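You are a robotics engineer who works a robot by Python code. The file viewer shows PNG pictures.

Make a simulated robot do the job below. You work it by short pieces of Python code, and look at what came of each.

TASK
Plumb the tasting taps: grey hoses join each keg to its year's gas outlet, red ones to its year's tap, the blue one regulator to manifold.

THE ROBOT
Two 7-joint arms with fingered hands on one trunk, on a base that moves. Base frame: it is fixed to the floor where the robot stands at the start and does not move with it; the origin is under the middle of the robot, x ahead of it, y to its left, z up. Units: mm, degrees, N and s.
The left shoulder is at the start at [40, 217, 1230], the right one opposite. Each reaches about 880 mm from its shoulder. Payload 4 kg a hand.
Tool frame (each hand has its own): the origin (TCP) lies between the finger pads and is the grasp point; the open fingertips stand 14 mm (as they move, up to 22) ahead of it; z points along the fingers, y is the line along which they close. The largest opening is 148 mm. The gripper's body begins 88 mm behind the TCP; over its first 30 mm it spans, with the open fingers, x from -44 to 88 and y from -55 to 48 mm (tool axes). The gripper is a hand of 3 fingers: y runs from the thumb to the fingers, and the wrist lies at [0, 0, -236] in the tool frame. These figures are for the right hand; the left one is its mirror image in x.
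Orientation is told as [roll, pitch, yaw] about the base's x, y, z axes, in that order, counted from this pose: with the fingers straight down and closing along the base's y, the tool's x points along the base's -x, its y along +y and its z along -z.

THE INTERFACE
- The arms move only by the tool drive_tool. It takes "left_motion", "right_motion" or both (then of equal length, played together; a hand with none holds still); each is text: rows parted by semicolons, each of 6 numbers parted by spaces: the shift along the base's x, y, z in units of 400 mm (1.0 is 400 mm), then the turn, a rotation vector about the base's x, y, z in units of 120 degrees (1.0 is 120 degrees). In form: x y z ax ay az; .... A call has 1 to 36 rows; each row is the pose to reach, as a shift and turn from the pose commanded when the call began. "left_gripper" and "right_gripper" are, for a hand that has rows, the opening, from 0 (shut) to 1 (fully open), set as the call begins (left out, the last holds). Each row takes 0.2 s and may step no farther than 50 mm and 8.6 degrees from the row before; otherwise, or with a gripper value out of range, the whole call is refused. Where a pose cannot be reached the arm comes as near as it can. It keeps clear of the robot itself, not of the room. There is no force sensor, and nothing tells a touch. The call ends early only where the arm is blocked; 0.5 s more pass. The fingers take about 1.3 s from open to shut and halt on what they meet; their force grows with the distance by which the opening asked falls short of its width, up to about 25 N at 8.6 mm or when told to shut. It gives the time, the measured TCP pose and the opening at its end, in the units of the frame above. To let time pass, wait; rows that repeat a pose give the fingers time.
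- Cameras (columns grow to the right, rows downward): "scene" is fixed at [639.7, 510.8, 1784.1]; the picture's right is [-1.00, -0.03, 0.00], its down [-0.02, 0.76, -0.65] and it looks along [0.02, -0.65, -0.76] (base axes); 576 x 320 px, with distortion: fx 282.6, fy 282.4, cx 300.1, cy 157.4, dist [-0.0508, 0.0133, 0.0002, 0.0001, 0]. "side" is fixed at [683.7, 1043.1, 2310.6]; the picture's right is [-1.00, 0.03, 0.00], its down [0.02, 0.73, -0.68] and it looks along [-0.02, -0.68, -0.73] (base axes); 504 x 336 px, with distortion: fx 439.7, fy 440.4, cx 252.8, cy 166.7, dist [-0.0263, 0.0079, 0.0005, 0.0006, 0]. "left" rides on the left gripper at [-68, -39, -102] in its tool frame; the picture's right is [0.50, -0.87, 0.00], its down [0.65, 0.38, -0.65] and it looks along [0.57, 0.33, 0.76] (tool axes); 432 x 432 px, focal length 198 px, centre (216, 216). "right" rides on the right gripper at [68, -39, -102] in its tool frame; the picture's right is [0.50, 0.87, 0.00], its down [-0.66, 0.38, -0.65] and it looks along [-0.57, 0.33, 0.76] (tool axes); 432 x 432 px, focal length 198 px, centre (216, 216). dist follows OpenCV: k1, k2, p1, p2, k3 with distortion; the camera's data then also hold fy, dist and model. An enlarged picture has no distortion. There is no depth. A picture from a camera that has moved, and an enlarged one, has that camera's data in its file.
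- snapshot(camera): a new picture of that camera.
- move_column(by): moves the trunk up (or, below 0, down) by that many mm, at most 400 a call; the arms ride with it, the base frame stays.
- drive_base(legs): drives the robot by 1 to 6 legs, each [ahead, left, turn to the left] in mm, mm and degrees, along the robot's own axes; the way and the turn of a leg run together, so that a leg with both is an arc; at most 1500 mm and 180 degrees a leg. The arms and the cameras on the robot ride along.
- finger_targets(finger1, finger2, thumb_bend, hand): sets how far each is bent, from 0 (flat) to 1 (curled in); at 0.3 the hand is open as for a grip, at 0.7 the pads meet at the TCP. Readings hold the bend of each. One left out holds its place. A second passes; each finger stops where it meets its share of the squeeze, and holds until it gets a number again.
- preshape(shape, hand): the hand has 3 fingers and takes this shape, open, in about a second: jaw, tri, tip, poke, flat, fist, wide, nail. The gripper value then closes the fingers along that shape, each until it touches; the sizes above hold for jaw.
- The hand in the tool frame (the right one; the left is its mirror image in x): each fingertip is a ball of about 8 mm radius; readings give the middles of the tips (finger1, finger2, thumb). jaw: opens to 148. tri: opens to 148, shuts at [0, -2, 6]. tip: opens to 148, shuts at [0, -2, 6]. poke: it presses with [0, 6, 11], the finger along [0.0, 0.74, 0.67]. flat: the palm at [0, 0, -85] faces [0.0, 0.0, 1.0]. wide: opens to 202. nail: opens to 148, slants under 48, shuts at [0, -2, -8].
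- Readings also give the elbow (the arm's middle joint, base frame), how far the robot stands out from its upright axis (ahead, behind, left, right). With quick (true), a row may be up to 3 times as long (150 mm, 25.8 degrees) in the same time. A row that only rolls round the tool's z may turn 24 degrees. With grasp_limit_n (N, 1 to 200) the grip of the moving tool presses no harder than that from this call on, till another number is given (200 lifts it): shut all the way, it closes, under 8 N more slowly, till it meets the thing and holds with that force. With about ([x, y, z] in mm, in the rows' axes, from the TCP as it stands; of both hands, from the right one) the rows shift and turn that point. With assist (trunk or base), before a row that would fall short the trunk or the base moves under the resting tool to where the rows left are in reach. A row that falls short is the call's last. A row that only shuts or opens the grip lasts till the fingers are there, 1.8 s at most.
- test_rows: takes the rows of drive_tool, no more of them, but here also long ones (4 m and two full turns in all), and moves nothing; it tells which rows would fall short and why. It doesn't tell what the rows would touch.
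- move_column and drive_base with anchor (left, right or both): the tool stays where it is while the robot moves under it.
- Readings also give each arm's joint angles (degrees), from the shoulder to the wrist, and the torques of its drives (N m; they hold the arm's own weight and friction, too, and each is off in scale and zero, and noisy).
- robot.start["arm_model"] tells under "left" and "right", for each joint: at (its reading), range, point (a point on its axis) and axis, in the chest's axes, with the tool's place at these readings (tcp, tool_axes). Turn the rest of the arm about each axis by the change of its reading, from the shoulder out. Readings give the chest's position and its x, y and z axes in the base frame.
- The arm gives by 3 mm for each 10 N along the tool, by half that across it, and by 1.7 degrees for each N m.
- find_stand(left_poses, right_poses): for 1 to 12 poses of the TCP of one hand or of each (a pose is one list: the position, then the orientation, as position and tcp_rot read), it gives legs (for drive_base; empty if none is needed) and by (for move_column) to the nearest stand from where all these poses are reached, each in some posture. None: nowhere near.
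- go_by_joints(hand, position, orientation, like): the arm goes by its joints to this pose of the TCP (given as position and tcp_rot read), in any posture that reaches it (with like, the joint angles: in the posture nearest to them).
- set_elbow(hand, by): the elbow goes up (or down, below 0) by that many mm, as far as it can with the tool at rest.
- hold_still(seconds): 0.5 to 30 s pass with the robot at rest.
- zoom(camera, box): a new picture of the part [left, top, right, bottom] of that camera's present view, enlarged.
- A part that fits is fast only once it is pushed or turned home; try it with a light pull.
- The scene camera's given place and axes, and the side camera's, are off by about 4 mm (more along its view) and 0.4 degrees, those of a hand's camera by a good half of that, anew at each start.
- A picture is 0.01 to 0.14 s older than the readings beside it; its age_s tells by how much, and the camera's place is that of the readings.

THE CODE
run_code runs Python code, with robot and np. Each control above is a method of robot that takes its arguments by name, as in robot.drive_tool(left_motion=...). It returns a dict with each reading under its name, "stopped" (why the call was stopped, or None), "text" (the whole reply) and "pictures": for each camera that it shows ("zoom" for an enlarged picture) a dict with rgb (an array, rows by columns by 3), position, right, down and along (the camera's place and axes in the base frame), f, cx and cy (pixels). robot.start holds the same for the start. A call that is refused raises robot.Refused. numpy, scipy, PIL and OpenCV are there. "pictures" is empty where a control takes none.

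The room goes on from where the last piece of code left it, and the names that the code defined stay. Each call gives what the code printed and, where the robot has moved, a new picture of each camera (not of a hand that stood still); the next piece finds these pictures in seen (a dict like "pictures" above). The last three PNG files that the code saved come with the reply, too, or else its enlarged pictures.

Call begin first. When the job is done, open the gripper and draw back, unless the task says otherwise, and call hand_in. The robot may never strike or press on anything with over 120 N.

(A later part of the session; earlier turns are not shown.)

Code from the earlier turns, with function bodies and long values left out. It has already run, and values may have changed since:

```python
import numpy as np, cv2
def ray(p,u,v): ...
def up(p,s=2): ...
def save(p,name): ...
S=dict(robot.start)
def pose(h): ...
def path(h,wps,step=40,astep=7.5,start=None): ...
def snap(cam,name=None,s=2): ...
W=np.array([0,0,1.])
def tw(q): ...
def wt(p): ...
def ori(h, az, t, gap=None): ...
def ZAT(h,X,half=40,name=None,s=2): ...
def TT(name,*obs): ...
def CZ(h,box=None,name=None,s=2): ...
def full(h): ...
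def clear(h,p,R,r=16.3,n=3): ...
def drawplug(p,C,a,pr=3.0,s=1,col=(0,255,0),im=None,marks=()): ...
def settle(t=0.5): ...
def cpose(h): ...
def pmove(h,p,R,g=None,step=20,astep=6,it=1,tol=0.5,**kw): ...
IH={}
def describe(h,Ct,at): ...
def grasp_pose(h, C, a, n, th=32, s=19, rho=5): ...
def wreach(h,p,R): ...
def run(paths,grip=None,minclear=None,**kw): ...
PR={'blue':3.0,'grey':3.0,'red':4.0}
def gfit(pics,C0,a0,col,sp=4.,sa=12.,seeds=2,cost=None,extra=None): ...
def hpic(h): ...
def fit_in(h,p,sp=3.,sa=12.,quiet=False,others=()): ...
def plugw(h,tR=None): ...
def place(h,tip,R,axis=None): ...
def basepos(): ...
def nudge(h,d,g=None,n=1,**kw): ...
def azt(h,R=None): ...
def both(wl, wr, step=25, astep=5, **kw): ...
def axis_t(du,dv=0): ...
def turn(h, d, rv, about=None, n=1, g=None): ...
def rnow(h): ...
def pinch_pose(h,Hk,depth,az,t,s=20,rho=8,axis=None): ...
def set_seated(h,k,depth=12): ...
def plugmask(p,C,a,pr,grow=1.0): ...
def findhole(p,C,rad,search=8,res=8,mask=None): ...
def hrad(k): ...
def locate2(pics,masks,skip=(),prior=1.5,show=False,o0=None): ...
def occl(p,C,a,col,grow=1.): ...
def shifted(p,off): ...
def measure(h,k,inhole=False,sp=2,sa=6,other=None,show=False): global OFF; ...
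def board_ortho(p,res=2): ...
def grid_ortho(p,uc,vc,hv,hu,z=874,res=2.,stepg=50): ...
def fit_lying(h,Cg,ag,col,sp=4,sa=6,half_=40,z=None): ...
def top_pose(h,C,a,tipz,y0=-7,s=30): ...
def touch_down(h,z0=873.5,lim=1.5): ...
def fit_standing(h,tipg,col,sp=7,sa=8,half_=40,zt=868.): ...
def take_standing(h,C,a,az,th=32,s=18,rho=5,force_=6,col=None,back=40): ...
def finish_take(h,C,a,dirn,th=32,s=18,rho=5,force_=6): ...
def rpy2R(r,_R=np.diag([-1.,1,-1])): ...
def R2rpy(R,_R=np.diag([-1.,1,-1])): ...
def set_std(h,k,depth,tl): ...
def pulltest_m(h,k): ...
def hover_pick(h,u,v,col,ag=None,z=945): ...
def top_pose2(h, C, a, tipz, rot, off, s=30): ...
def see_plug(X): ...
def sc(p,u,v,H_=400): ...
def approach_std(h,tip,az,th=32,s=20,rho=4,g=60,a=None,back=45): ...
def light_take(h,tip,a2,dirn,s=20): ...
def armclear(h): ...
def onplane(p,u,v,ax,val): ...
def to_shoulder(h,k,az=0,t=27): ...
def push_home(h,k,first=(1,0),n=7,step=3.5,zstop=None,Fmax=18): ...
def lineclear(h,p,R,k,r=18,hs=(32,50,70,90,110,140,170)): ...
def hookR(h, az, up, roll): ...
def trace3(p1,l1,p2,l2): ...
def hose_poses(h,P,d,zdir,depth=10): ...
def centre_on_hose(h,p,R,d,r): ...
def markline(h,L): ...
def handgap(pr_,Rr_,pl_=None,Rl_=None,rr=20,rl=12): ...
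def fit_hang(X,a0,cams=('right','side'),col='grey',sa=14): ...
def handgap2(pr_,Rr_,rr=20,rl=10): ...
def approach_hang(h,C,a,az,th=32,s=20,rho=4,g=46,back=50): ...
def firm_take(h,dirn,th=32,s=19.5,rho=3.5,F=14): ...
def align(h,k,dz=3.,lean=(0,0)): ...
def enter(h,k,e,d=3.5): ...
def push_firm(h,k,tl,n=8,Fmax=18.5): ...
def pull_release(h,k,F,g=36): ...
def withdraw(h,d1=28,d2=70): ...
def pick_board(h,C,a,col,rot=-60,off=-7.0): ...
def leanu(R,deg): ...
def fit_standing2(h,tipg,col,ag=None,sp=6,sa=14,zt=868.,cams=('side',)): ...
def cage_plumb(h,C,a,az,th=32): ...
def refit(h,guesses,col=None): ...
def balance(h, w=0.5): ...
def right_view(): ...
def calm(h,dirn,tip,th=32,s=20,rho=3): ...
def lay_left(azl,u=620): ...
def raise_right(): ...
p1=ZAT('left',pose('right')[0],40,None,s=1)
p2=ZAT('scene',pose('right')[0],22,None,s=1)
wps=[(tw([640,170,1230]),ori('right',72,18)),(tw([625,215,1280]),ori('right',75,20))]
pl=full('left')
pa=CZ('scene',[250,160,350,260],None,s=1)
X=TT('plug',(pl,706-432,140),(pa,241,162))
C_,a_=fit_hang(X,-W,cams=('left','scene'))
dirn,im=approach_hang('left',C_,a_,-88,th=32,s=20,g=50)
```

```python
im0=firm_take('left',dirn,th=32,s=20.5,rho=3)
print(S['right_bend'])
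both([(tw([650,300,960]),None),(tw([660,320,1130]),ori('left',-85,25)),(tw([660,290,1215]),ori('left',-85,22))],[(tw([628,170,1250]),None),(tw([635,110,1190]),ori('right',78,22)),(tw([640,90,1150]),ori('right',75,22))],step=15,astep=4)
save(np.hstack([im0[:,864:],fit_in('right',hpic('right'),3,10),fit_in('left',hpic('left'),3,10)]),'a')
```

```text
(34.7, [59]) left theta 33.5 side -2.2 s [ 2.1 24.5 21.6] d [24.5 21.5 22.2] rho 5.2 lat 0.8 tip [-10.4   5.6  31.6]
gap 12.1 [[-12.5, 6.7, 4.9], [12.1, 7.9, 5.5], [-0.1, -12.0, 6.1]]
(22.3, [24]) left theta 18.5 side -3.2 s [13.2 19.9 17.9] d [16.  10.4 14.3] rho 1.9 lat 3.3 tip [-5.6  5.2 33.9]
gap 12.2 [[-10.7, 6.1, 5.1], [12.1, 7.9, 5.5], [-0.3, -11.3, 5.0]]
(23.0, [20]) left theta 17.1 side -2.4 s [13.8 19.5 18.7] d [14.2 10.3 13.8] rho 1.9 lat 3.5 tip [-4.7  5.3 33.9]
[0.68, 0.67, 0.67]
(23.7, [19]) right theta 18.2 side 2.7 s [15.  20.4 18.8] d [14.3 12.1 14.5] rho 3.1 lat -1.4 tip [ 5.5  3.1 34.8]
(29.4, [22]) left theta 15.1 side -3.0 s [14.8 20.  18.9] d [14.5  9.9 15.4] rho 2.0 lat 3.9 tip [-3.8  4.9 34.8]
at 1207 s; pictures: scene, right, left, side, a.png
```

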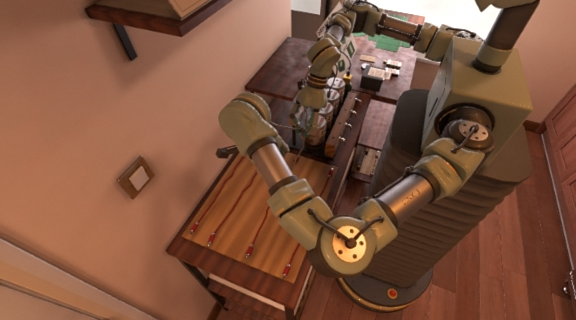

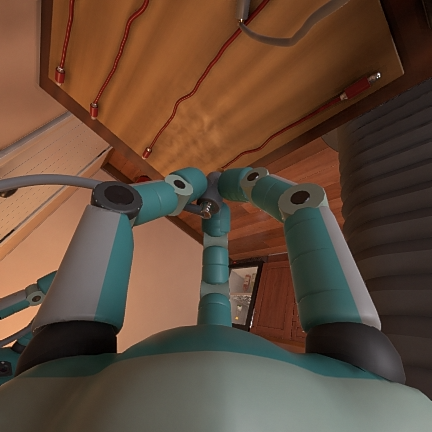

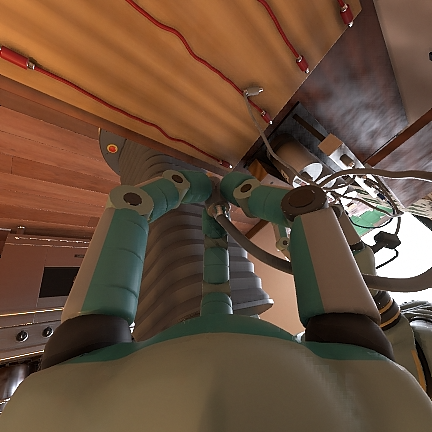

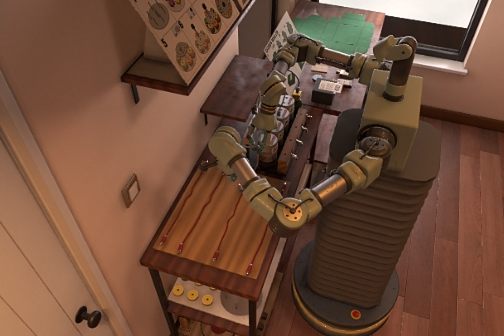

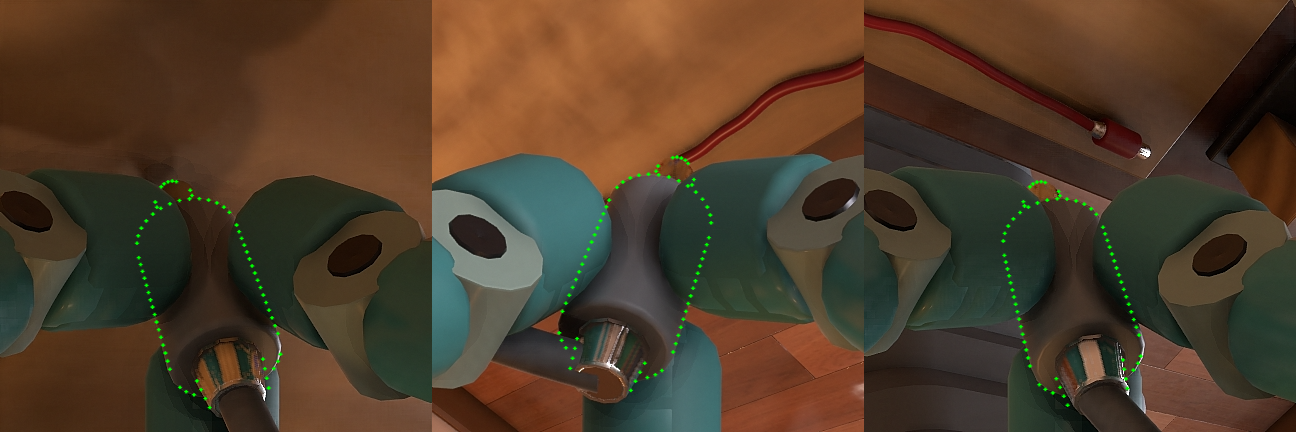

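```python
h='right'
pR,RR=place(h,tw([630,190,874]),ori(h,92,20),axis_t(0))
both([(tw([645,305,1195]),ori('left',-92,18)),(tw([640,310,1188]),ori('left',-92,16))],[(pR+W*70,RR),(pR,RR)],step=14,astep=4)
im0=fit_in(h,hpic(h),3,10);print([wt(x).round(2) for x in plugw(h)])
save(np.hstack([im0,fit_in('left',hpic('left'),3,10)]),'a');CZ('scene',[230,110,370,250],'b',s=1.2)
```

```text
(23.2, [19]) right theta 18.4 side 3.4 s [15.1 20.2 19.1] d [14.8  9.8 14.9] rho 4.1 lat -2.0 tip [ 4.8  3.  35.4]
[array([629.6 , 192.64, 874.75]), array([ 0.01,  0.  , -1.  ])]
(28.5, [23]) left theta 17.2 side -1.9 s [13.6 18.5 17.8] d [13.2 11.6 14.3] rho 0.9 lat 2.4 tip [-5.6  4.9 32.7]
at 1215 s; pictures: scene, right, left, side, a.png, b.png
```

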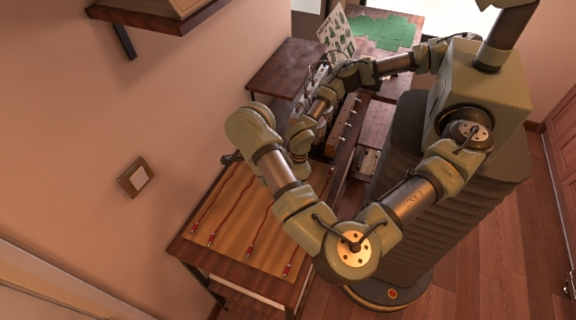

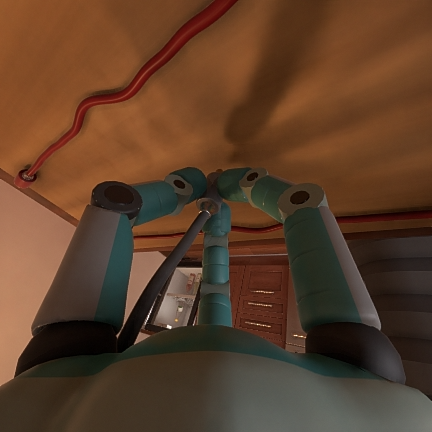

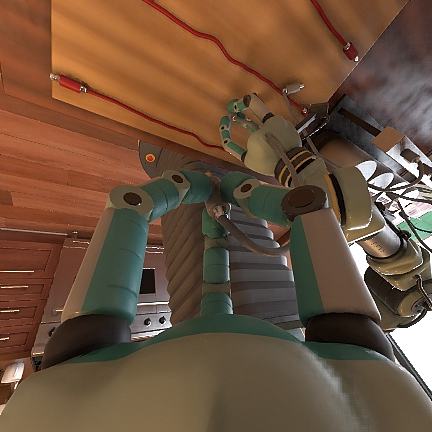

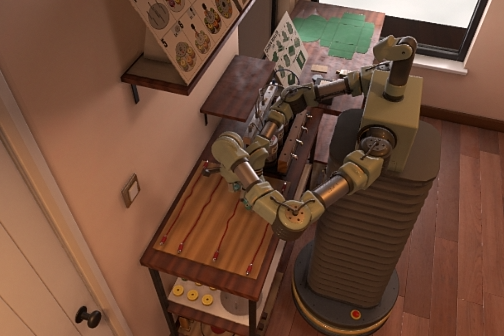

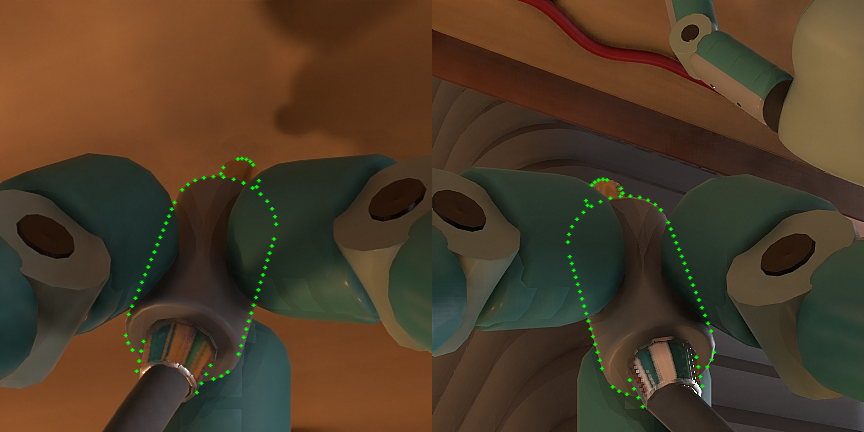

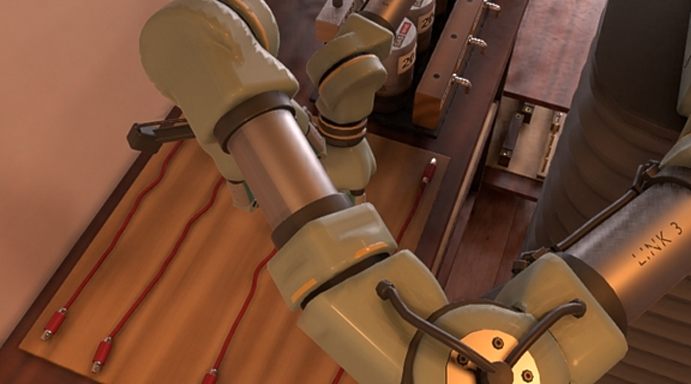

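```python
nudge(h,[0,0,-3],grasp_limit_n=6);nudge(h,[0,0,0],g=28/148);settle(0.7)
im0=refit(h,[(20,0,22),(30,0,22)]);tip,aw_=plugw(h,cpose(h));print(wt(tip).round(1),wt(aw_).round(2))
dirn=tw([np.cos(np.radians(92)),np.sin(np.radians(92)),0])
pg,Rg,ng=grasp_pose(h,tip-12*aw_,aw_,dirn,th=35,s=20.5,rho=3.5);print(np.round(azt(h,Rg)),clear(h,pg,Rg,r=22,n=1))
pmove(h,pg,Rg,step=4,astep=4,it=0);t_,R_=cpose(h);IH[h]=(R_.T@(tip-12*aw_-t_),R_.T@aw_)
im1=fit_in(h,hpic(h),3,10);print([wt(x).round(2) for x in plugw(h)]);save(np.hstack([im0,im1]),'a')
```

```text
(-2.7, [4]) right theta 33.7 side -6.2 s [ 6.  23.  26.9] d [23.2 20.5 18.9] rho 5.6 lat 0.6 tip [ 9.8  9.2 34. ]
[629.  185.4 871.2] [-0.15 -0.27 -0.95]
[89. 20. 10.] [('board', 16.3)]
(-1.8, [9]) right theta 34.1 side 6.3 s [ 2.6 23.9 19.4] d [29.2 26.8 11.4] rho 10.6 lat 8.0 tip [12.2 -6.3 32.6]
[array([638.2 , 189.94, 870.53]), array([-0.04, -0.25, -0.97])]
at 1221 s; pictures: scene, right, side, a.png
```

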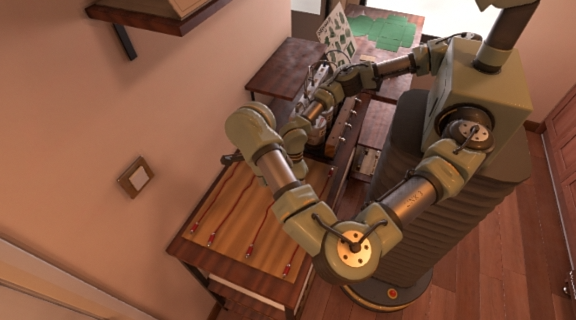

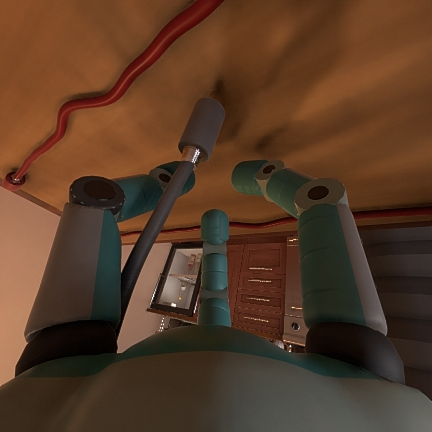

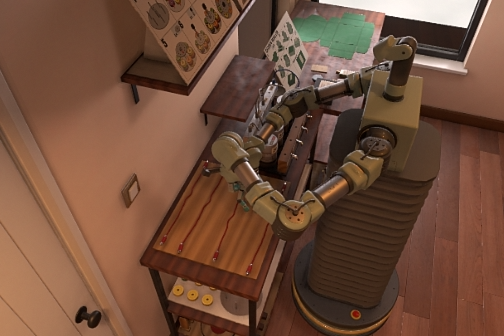

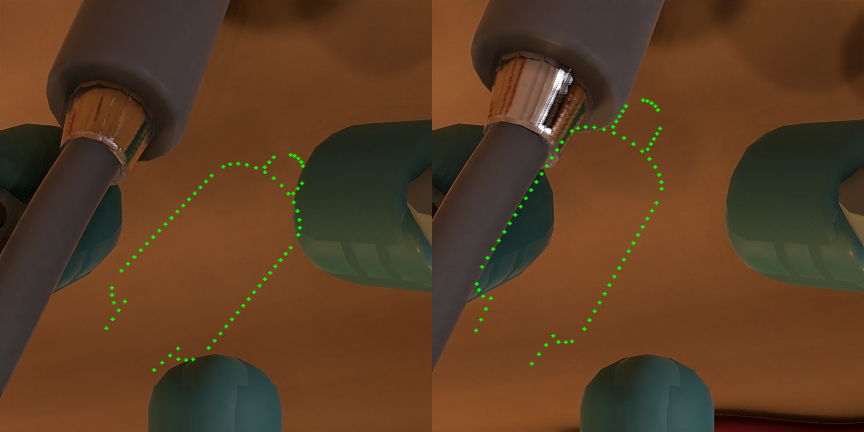

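```python
nudge(h,[0,0,0],g=52/148);settle(1)
pr=full(h);save(pr,'b')
tipg=tw(onplane(pr,212,103,2,872));print(wt(tipg))
p_=ZAT(h,tipg+W*25,60,None,s=1);C_,a_,n_=gfit([p_],tipg+12*W,-W,'grey',8,14);print(wt(C_+12*a_).round(1),wt(a_).round(2),n_,wt(pose(h)[0]));save(drawplug(p_,C_,a_,PR['grey']),'a')
```

```text
[673.15853083 169.76898163 872.        ]
[671.6 169.6 870.4] [ 0.03 -0.22 -0.98] (45.3, [62]) [633.08621093 185.56839583 903.4       ]
at 1226 s; pictures: scene, right, side, b.png, a.png
```

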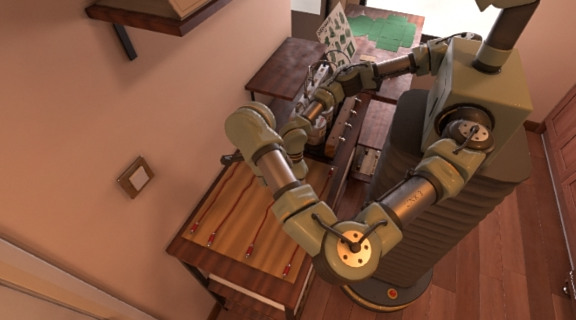

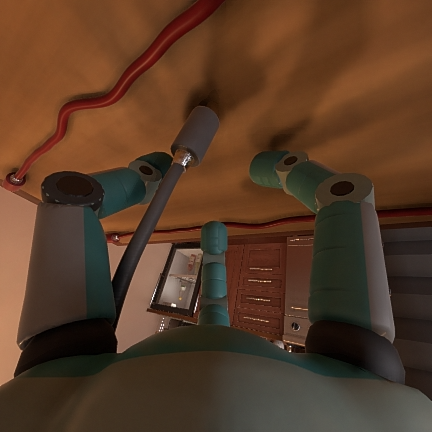

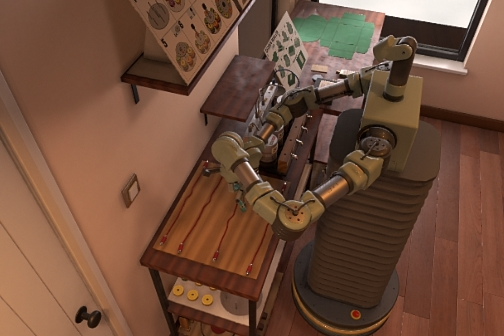

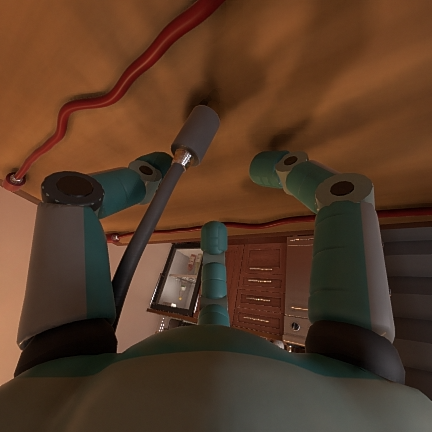

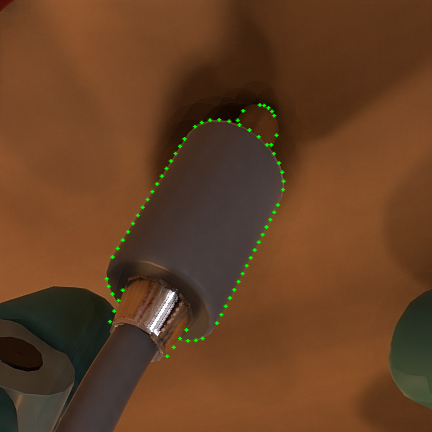

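```python
import inspect
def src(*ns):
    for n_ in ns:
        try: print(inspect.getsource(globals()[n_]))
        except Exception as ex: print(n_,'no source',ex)
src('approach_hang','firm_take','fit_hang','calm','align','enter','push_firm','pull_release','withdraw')
```

```text
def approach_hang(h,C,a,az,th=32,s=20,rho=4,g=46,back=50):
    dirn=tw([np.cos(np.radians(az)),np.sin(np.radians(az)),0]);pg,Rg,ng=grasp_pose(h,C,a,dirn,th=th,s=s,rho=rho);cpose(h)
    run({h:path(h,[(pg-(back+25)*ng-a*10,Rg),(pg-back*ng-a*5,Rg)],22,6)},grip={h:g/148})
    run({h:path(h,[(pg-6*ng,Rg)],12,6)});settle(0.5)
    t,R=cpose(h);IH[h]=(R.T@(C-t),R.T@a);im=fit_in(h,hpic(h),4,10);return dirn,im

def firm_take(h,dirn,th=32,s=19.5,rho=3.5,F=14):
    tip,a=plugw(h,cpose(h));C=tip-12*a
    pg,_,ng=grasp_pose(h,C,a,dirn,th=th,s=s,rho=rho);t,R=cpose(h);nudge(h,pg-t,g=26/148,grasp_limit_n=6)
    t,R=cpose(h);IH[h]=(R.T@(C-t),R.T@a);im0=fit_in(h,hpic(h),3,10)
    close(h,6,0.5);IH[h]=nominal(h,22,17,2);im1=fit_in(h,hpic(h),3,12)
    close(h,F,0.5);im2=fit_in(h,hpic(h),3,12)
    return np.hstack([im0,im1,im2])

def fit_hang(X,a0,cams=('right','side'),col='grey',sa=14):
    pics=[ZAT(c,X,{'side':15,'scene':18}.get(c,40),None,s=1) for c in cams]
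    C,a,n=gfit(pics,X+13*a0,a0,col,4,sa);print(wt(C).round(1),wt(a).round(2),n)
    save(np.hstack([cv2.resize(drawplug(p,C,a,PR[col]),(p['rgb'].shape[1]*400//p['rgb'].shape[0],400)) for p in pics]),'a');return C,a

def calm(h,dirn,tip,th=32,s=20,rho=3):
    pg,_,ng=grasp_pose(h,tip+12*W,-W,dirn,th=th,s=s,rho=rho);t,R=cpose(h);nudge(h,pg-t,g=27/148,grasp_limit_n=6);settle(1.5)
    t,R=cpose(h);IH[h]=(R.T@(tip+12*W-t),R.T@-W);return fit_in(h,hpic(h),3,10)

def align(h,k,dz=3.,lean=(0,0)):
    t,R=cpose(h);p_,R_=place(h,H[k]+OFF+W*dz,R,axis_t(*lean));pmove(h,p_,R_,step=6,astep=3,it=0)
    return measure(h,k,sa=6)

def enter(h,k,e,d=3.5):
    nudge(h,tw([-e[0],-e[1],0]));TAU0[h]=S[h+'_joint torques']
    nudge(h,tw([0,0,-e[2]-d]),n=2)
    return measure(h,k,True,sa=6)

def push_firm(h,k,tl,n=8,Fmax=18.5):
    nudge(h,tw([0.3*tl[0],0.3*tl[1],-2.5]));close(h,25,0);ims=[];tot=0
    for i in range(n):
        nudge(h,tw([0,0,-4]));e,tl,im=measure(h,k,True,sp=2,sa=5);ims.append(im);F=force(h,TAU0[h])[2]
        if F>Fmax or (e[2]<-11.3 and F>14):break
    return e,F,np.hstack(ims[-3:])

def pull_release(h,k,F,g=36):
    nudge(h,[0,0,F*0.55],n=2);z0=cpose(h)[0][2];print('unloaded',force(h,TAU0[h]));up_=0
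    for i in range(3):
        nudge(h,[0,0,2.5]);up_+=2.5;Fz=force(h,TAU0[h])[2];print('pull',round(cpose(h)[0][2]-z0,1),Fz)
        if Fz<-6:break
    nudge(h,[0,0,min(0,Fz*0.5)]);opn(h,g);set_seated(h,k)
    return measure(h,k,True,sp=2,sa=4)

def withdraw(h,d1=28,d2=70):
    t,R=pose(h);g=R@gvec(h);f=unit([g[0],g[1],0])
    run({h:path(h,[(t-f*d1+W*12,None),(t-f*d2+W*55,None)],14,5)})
at 1226 s; pictures: none, as the robot has not moved
```

```python
pr_=snap('right','r.png',2); pl_=snap('left','l.png',2); ps_=snap('side','s.png',2)
print(wt(pose('right')[0]),wt(pose('left')[0]))
```

```text
[633.08621093 185.56839583 903.4       ] [ 642.35708067  310.67407505 1188.2       ]
at 1229 s; pictures: r.png.png, l.png.png, s.png.png
```

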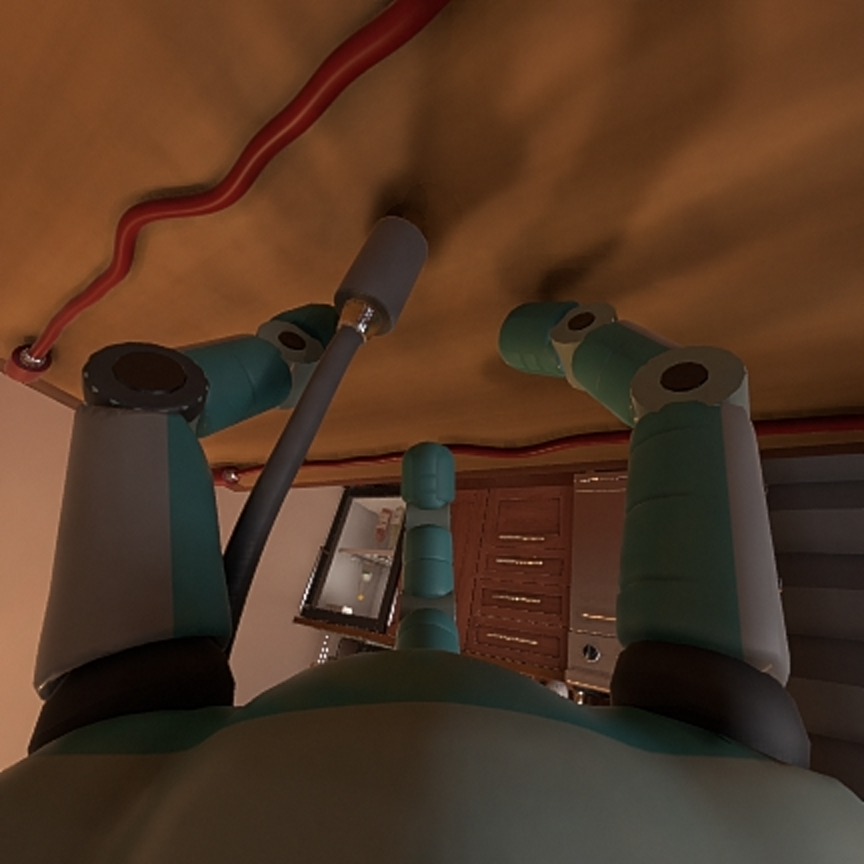

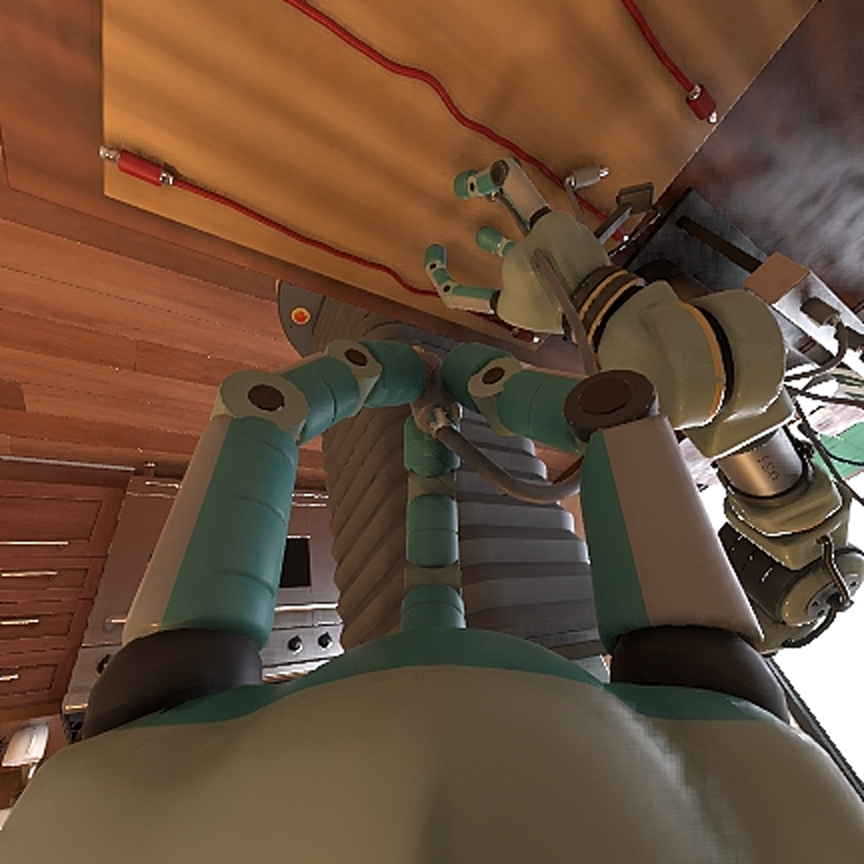

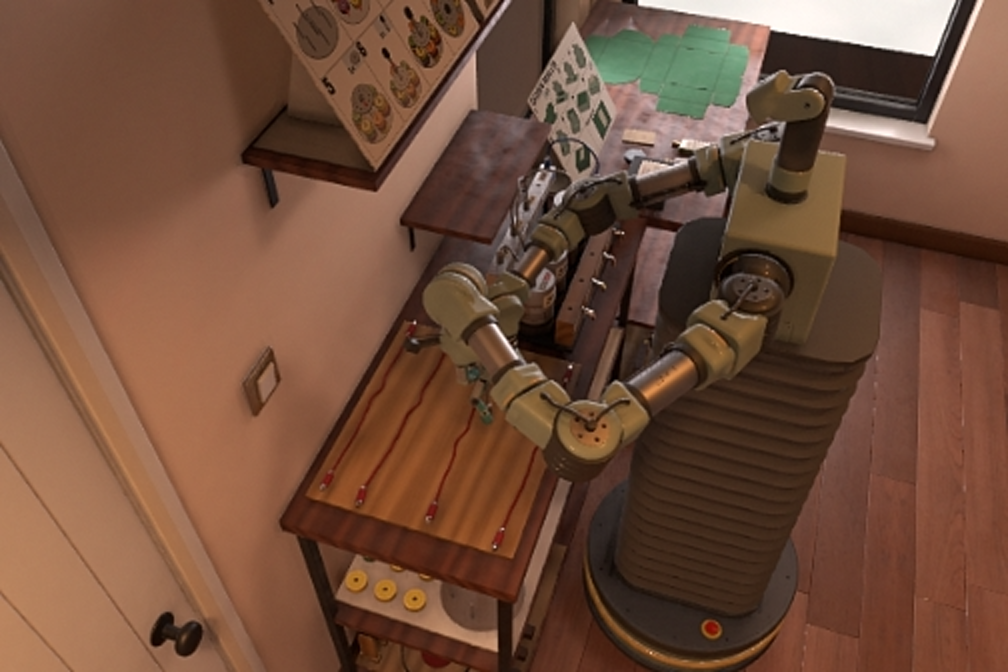

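```python
t_,R_=cpose('left')
run({'left':path('left',[(t_+tw([-15,5,14]),None),(t_+tw([-34,14,16]),None)],5,5)});settle(2)
p_=full('right');save(up(p_),'r')
print(S['t'])
```

```text
1236.4
at 1237 s; pictures: scene, left, side, r.png
```

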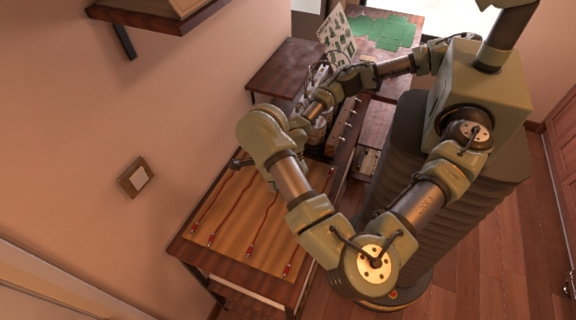

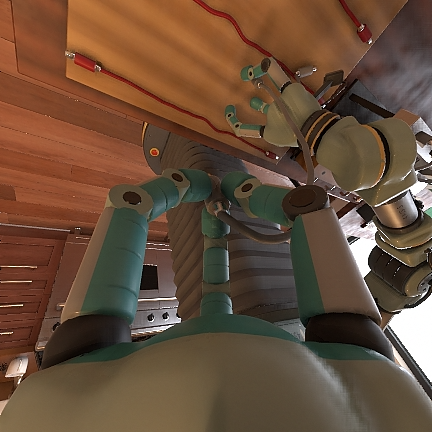

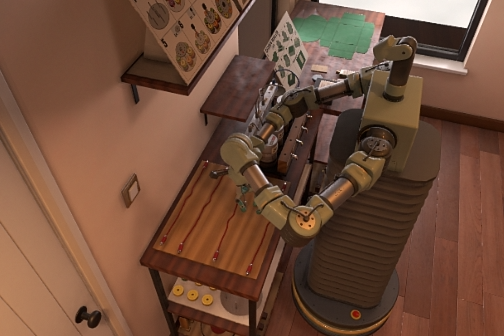

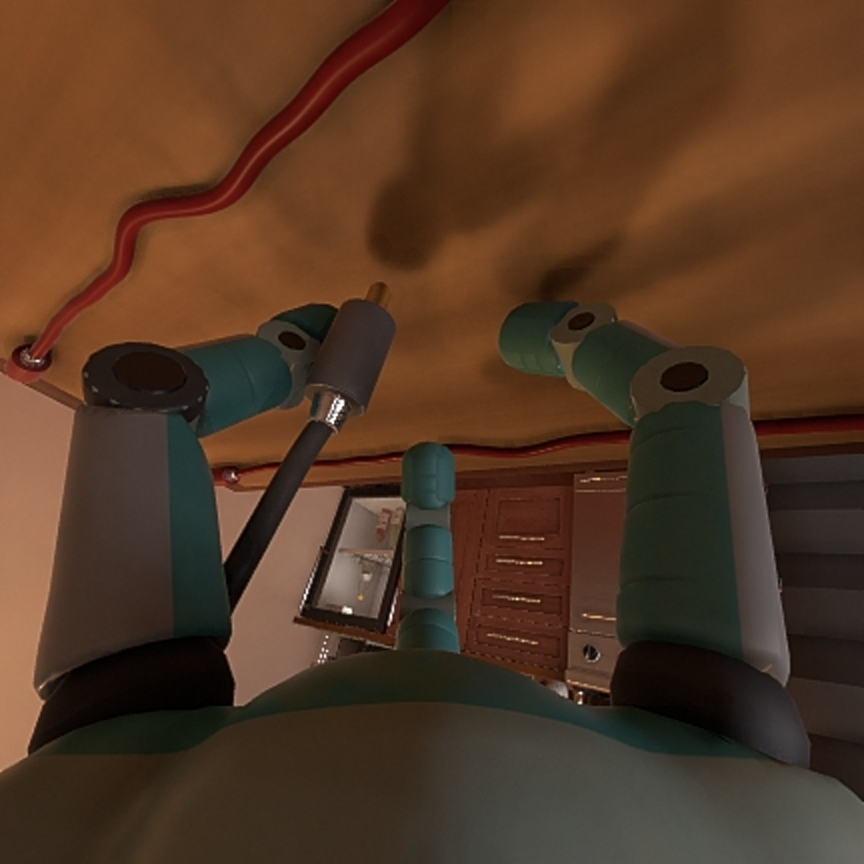

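```python
p_=CZ('right',[135,125,215,225],None,s=1)
o_,d_=ray(full('right'),379/2,300/2)
best=None
for D in (95,105,115):
    C1,a1,n_=gfit([p_],o_+d_*D,a_,'grey',5,12);print(D,wt(C1).round(1),wt(a1).round(2),n_)
    if best is None or n_[0]>best[0]:best=(n_[0],C1,a1)
C_,a_=best[1:];t_,R_=cpose('right');IH['right']=(R_.T@(C_-t_),R_.T@a_);describe('right',*IH['right']);print(azt('right'))
save(drawplug(p_,C_,a_,3),'a');ZAT('left',C_,25,'b',s=1)
```

```text
95 [664.6 185.7 901.2] [ 0.08 -0.12 -0.99] (34.4, [64])
105 [664.6 185.7 901.2] [ 0.08 -0.12 -0.99] (41.9, [65])
115 [664.6 185.7 901.2] [ 0.08 -0.12 -0.99] (43.9, [63])
right theta 27.1 side 13.4 s [-14.3  15.3   1.7] d [45.7 62.5 18.9] rho -4.2 lat 34.2 tip [ 22.3 -27.5   8.7]
(np.float64(88.6), np.float64(19.4), np.float64(9.7))
at 1242 s; pictures: a.png, b.png
```

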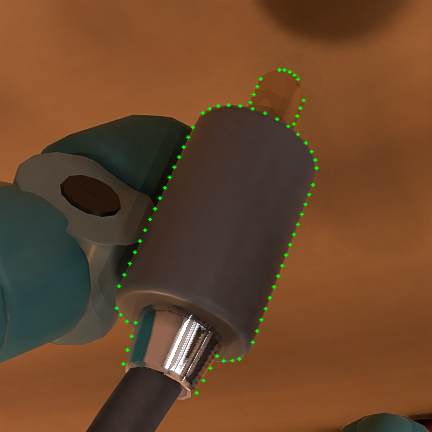

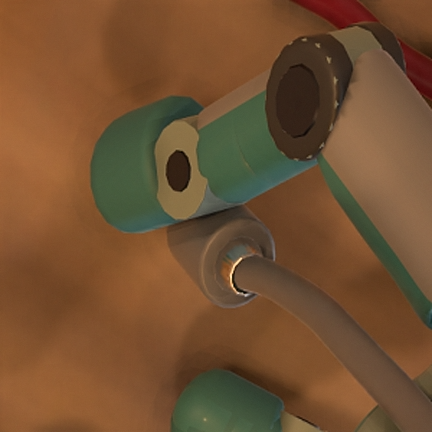

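```python
t_,R_=cpose('left')
run({'left':path('left',[(t_+tw([-24,-8,0]),None)],4,5)});settle(2)
p_=full('right');save(up(p_),'r')
print(S['t'])
```

```text
1247.9
at 1248 s; pictures: scene, left, side, r.png
```

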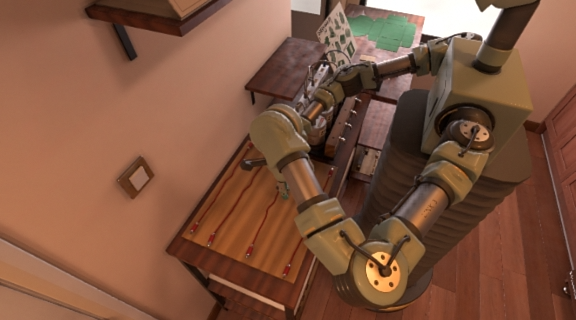

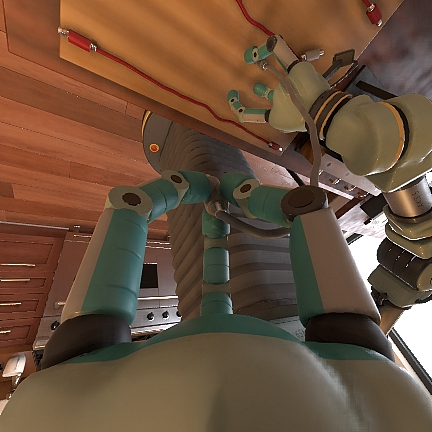

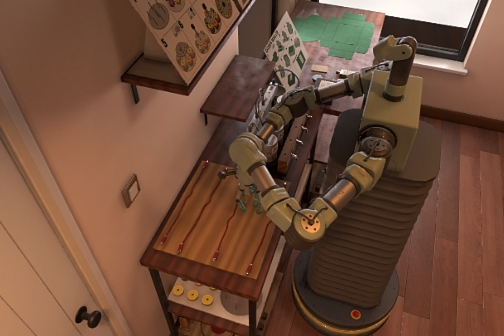

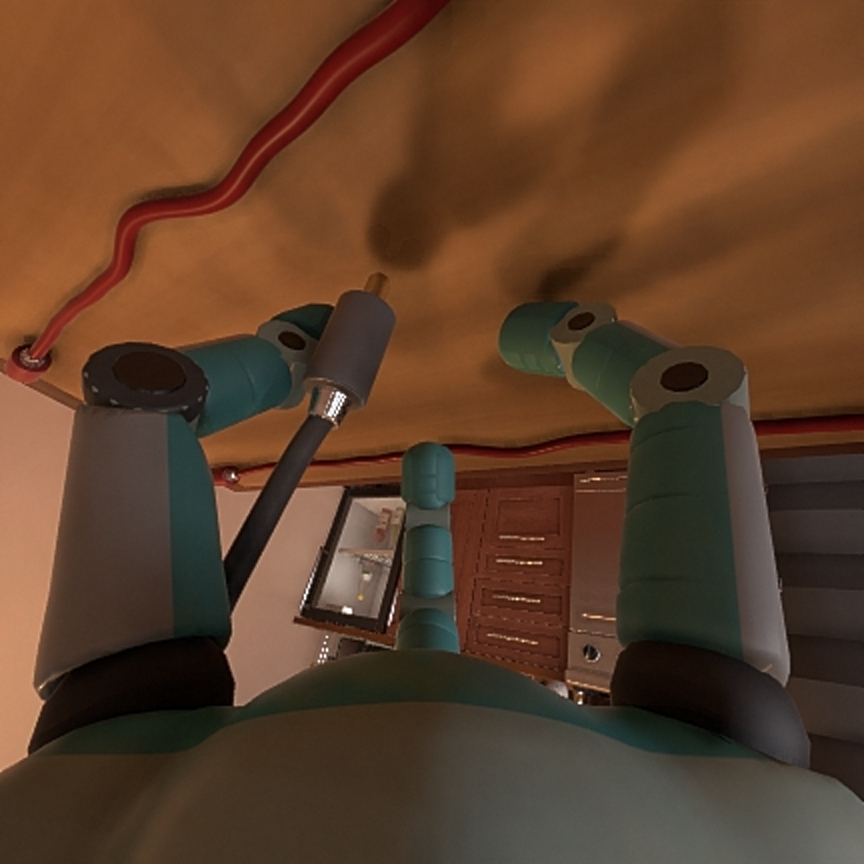

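```python
t_,R_=cpose('right');Rn=ori('right',92,31)
print(clear('right',t_+tw([3,0,5]),Rn,r=50))
run({'right':path('right',[(t_+tw([3,0,5]),Rn)],5,2.5)},grip={'right':80/148});settle(2)
p_=full('right');save(up(p_),'r')
print(S['t'])
```

```text
[('board', 4.5), ('table', 10.5), ('keg0', 114.8)]
1254.1
at 1254 s; pictures: scene, right, side, r.png
```

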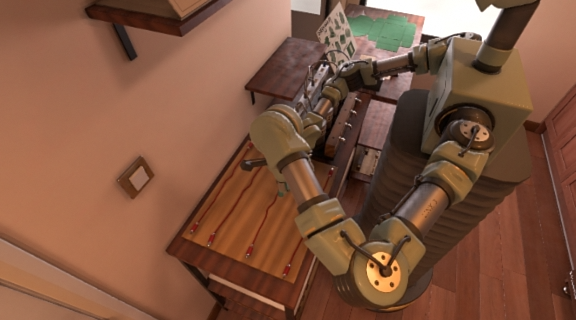

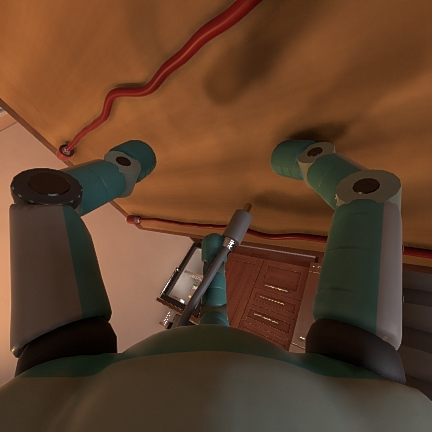

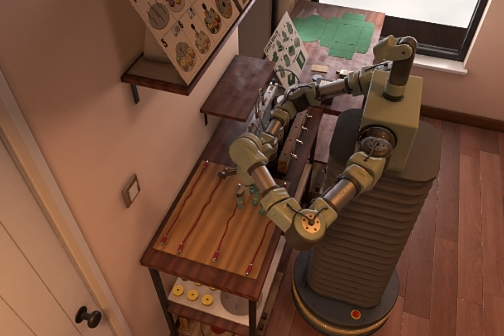

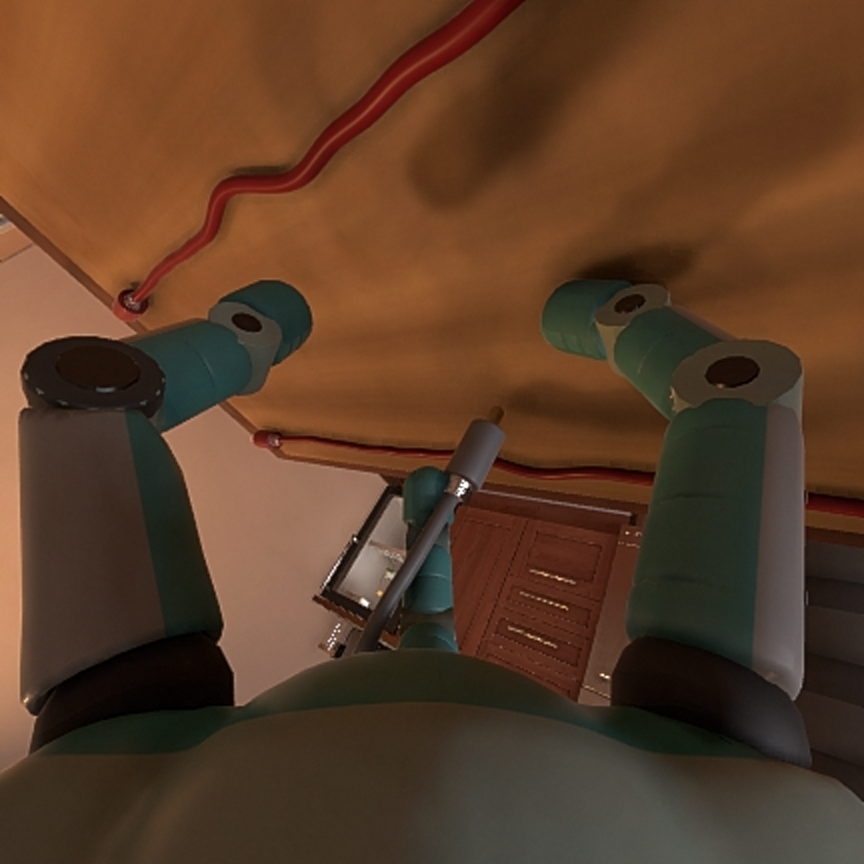

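```python
def fit_px(h,u,v,Ds,a0,col='grey',hw=35):
    f_=full(h);p=CZ(h,[u-hw,v-hw,u+hw,v+hw],None,s=1);o,d=ray(f_,u,v);best=None
    for D in Ds:
        C1,a1,n=gfit([p],o+d*D,a0,col,5,12);print(D,wt(C1).round(1),wt(a1).round(2),n)
        if best is None or n[0]>best[0]:best=(n[0],C1,a1)
    return best[1],best[2],drawplug(p,best[1],best[2],PR[col])
settle(2)
C_,a_,im=fit_px('right',244,212,(135,150,165),-W)
t_,R_=cpose('right');IH['right']=(R_.T@(C_-t_),R_.T@a_);describe('right',*IH['right']);print(azt('right'),wt(t_))
save(im,'a');ZAT('left',C_,35,'b',s=1)
```

```text
135 [607.7 182.9 898.4] [-0.18  0.13 -0.97] (17.5, [23])
150 [592.6 194.2 883.7] [ 0.07 -0.06 -1.  ] (29.4, [60])
165 [592.6 194.2 883.6] [ 0.07 -0.06 -1.  ] (39.8, [57])
right theta 34.8 side 4.0 s [-10.9  32.9  26.2] d [62.8 11.5 86.1] rho 10.0 lat -44.0 tip [-11.1  41.4  36.4]
(np.float64(91.9), np.float64(31.0), np.float64(-0.2)) [635.05107299 185.48512584 908.61191131]
at 1261 s; pictures: scene, side, a.png, b.png
```

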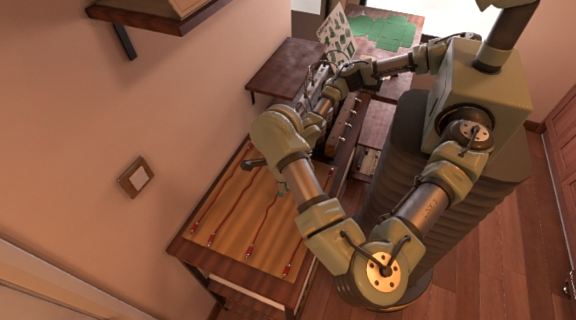

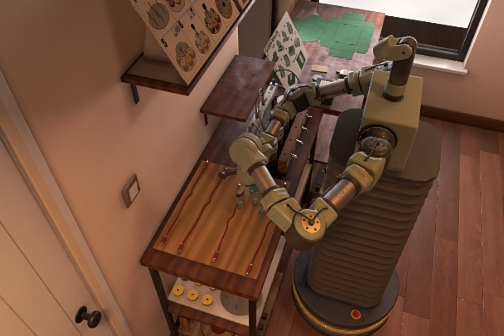

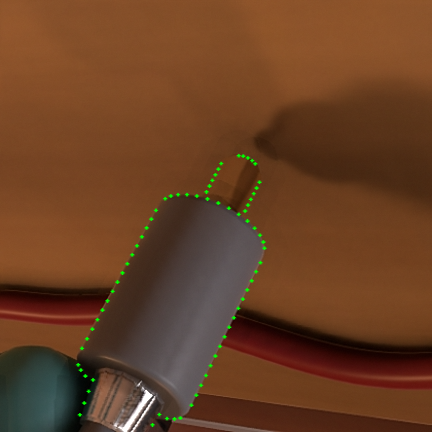

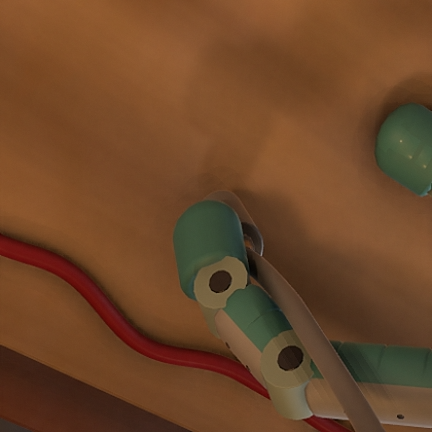

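```python
tl_,_=cpose('left');tr_,_=cpose('right')
both([(tl_+tw([38,0,22]),None)],[(tr_+tw([0,0,15]),None)],step=4);settle(3)
p_=full('right');save(up(p_),'r');print(S['t'])
```

```text
1269.6
at 1270 s; pictures: scene, right, left, side, r.png
```

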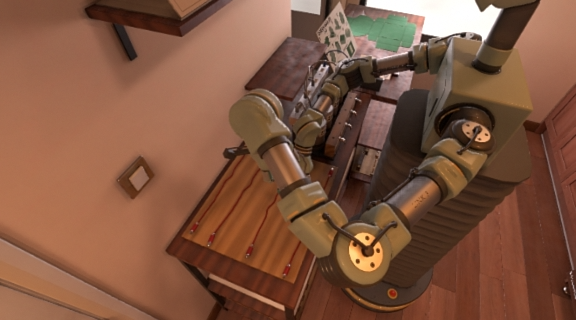

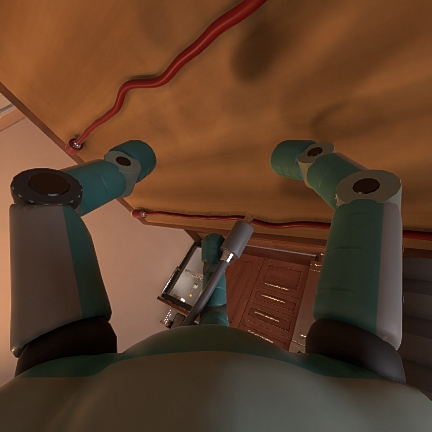

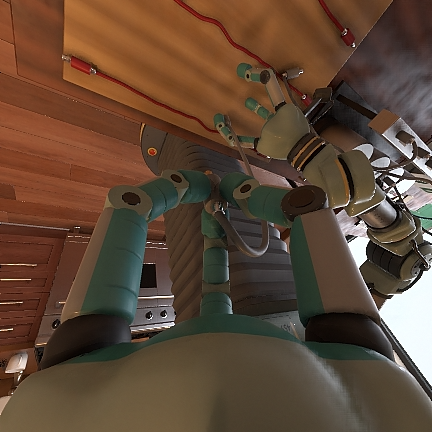

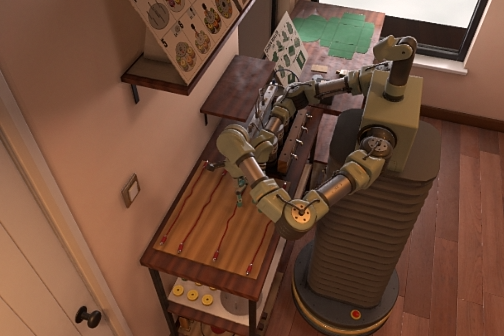

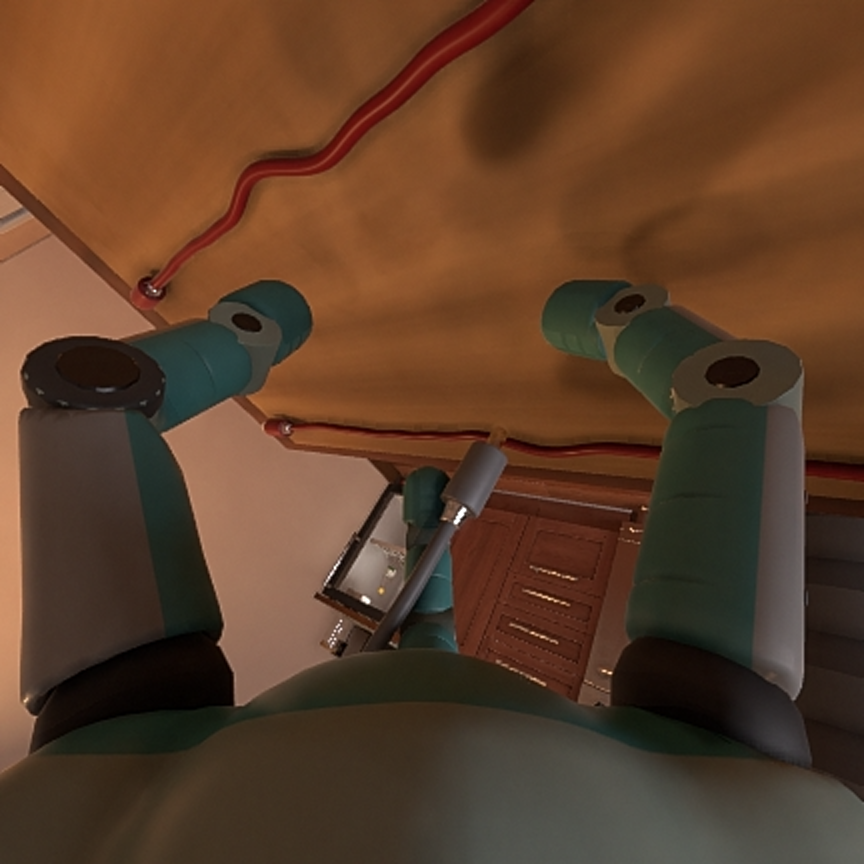

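```python
tr_,_=cpose('right')
run({'right':path('right',[(tr_+tw([-24,4,0]),None)],4,5)});settle(3)
p_=full('right');save(up(p_),'r');print(S['t'])
```

```text
1277.0
at 1277 s; pictures: scene, right, side, r.png
```

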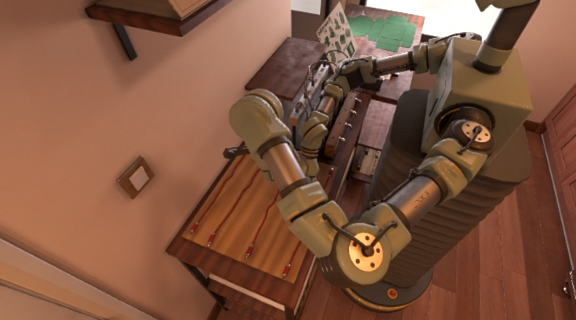

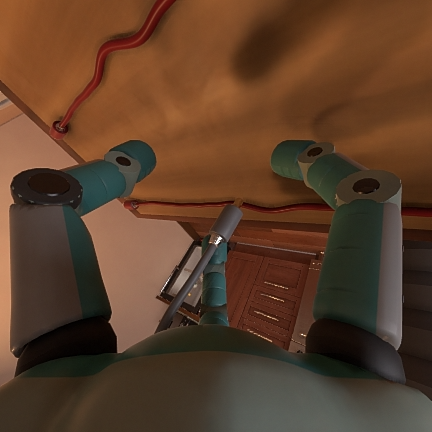

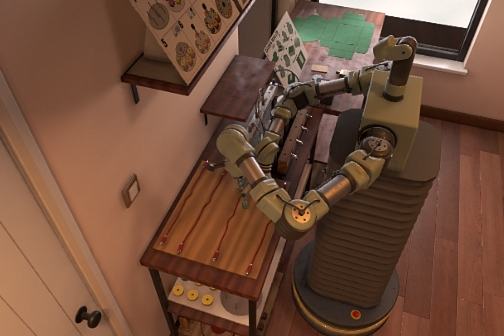

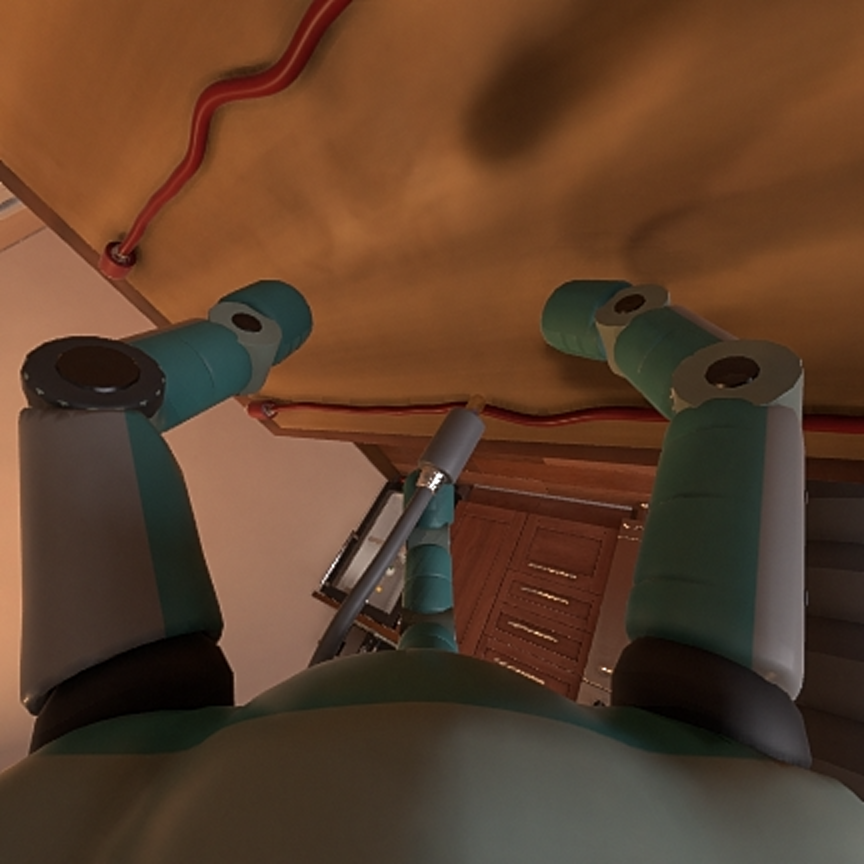

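```python
C_,a_,im=fit_px('right',235,207,(135,150),-W)
t_,R_=cpose('right');IH['right']=(R_.T@(C_-t_),R_.T@a_);describe('right',*IH['right']);print(azt('right'),wt(t_))
save(im,'a');pl_=ZAT('left',C_,30,None,s=1);save(drawplug(pl_,C_,a_,3),'b')
```

```text
135 [586.6 204.3 905.8] [ 0.05 -0.06 -1.  ] (22.4, [61])
150 [586.5 204.4 905.7] [ 0.05 -0.06 -1.  ] (37.5, [63])
right theta 34.2 side 2.5 s [-16.   26.2  21.6] d [57.8 16.  68. ] rho 15.9 lat -26.5 tip [-10.3  23.   33.2]
(np.float64(91.8), np.float64(30.9), np.float64(-0.2)) [612.49980088 189.63267968 923.60057812]
at 1282 s; pictures: a.png, b.png
```

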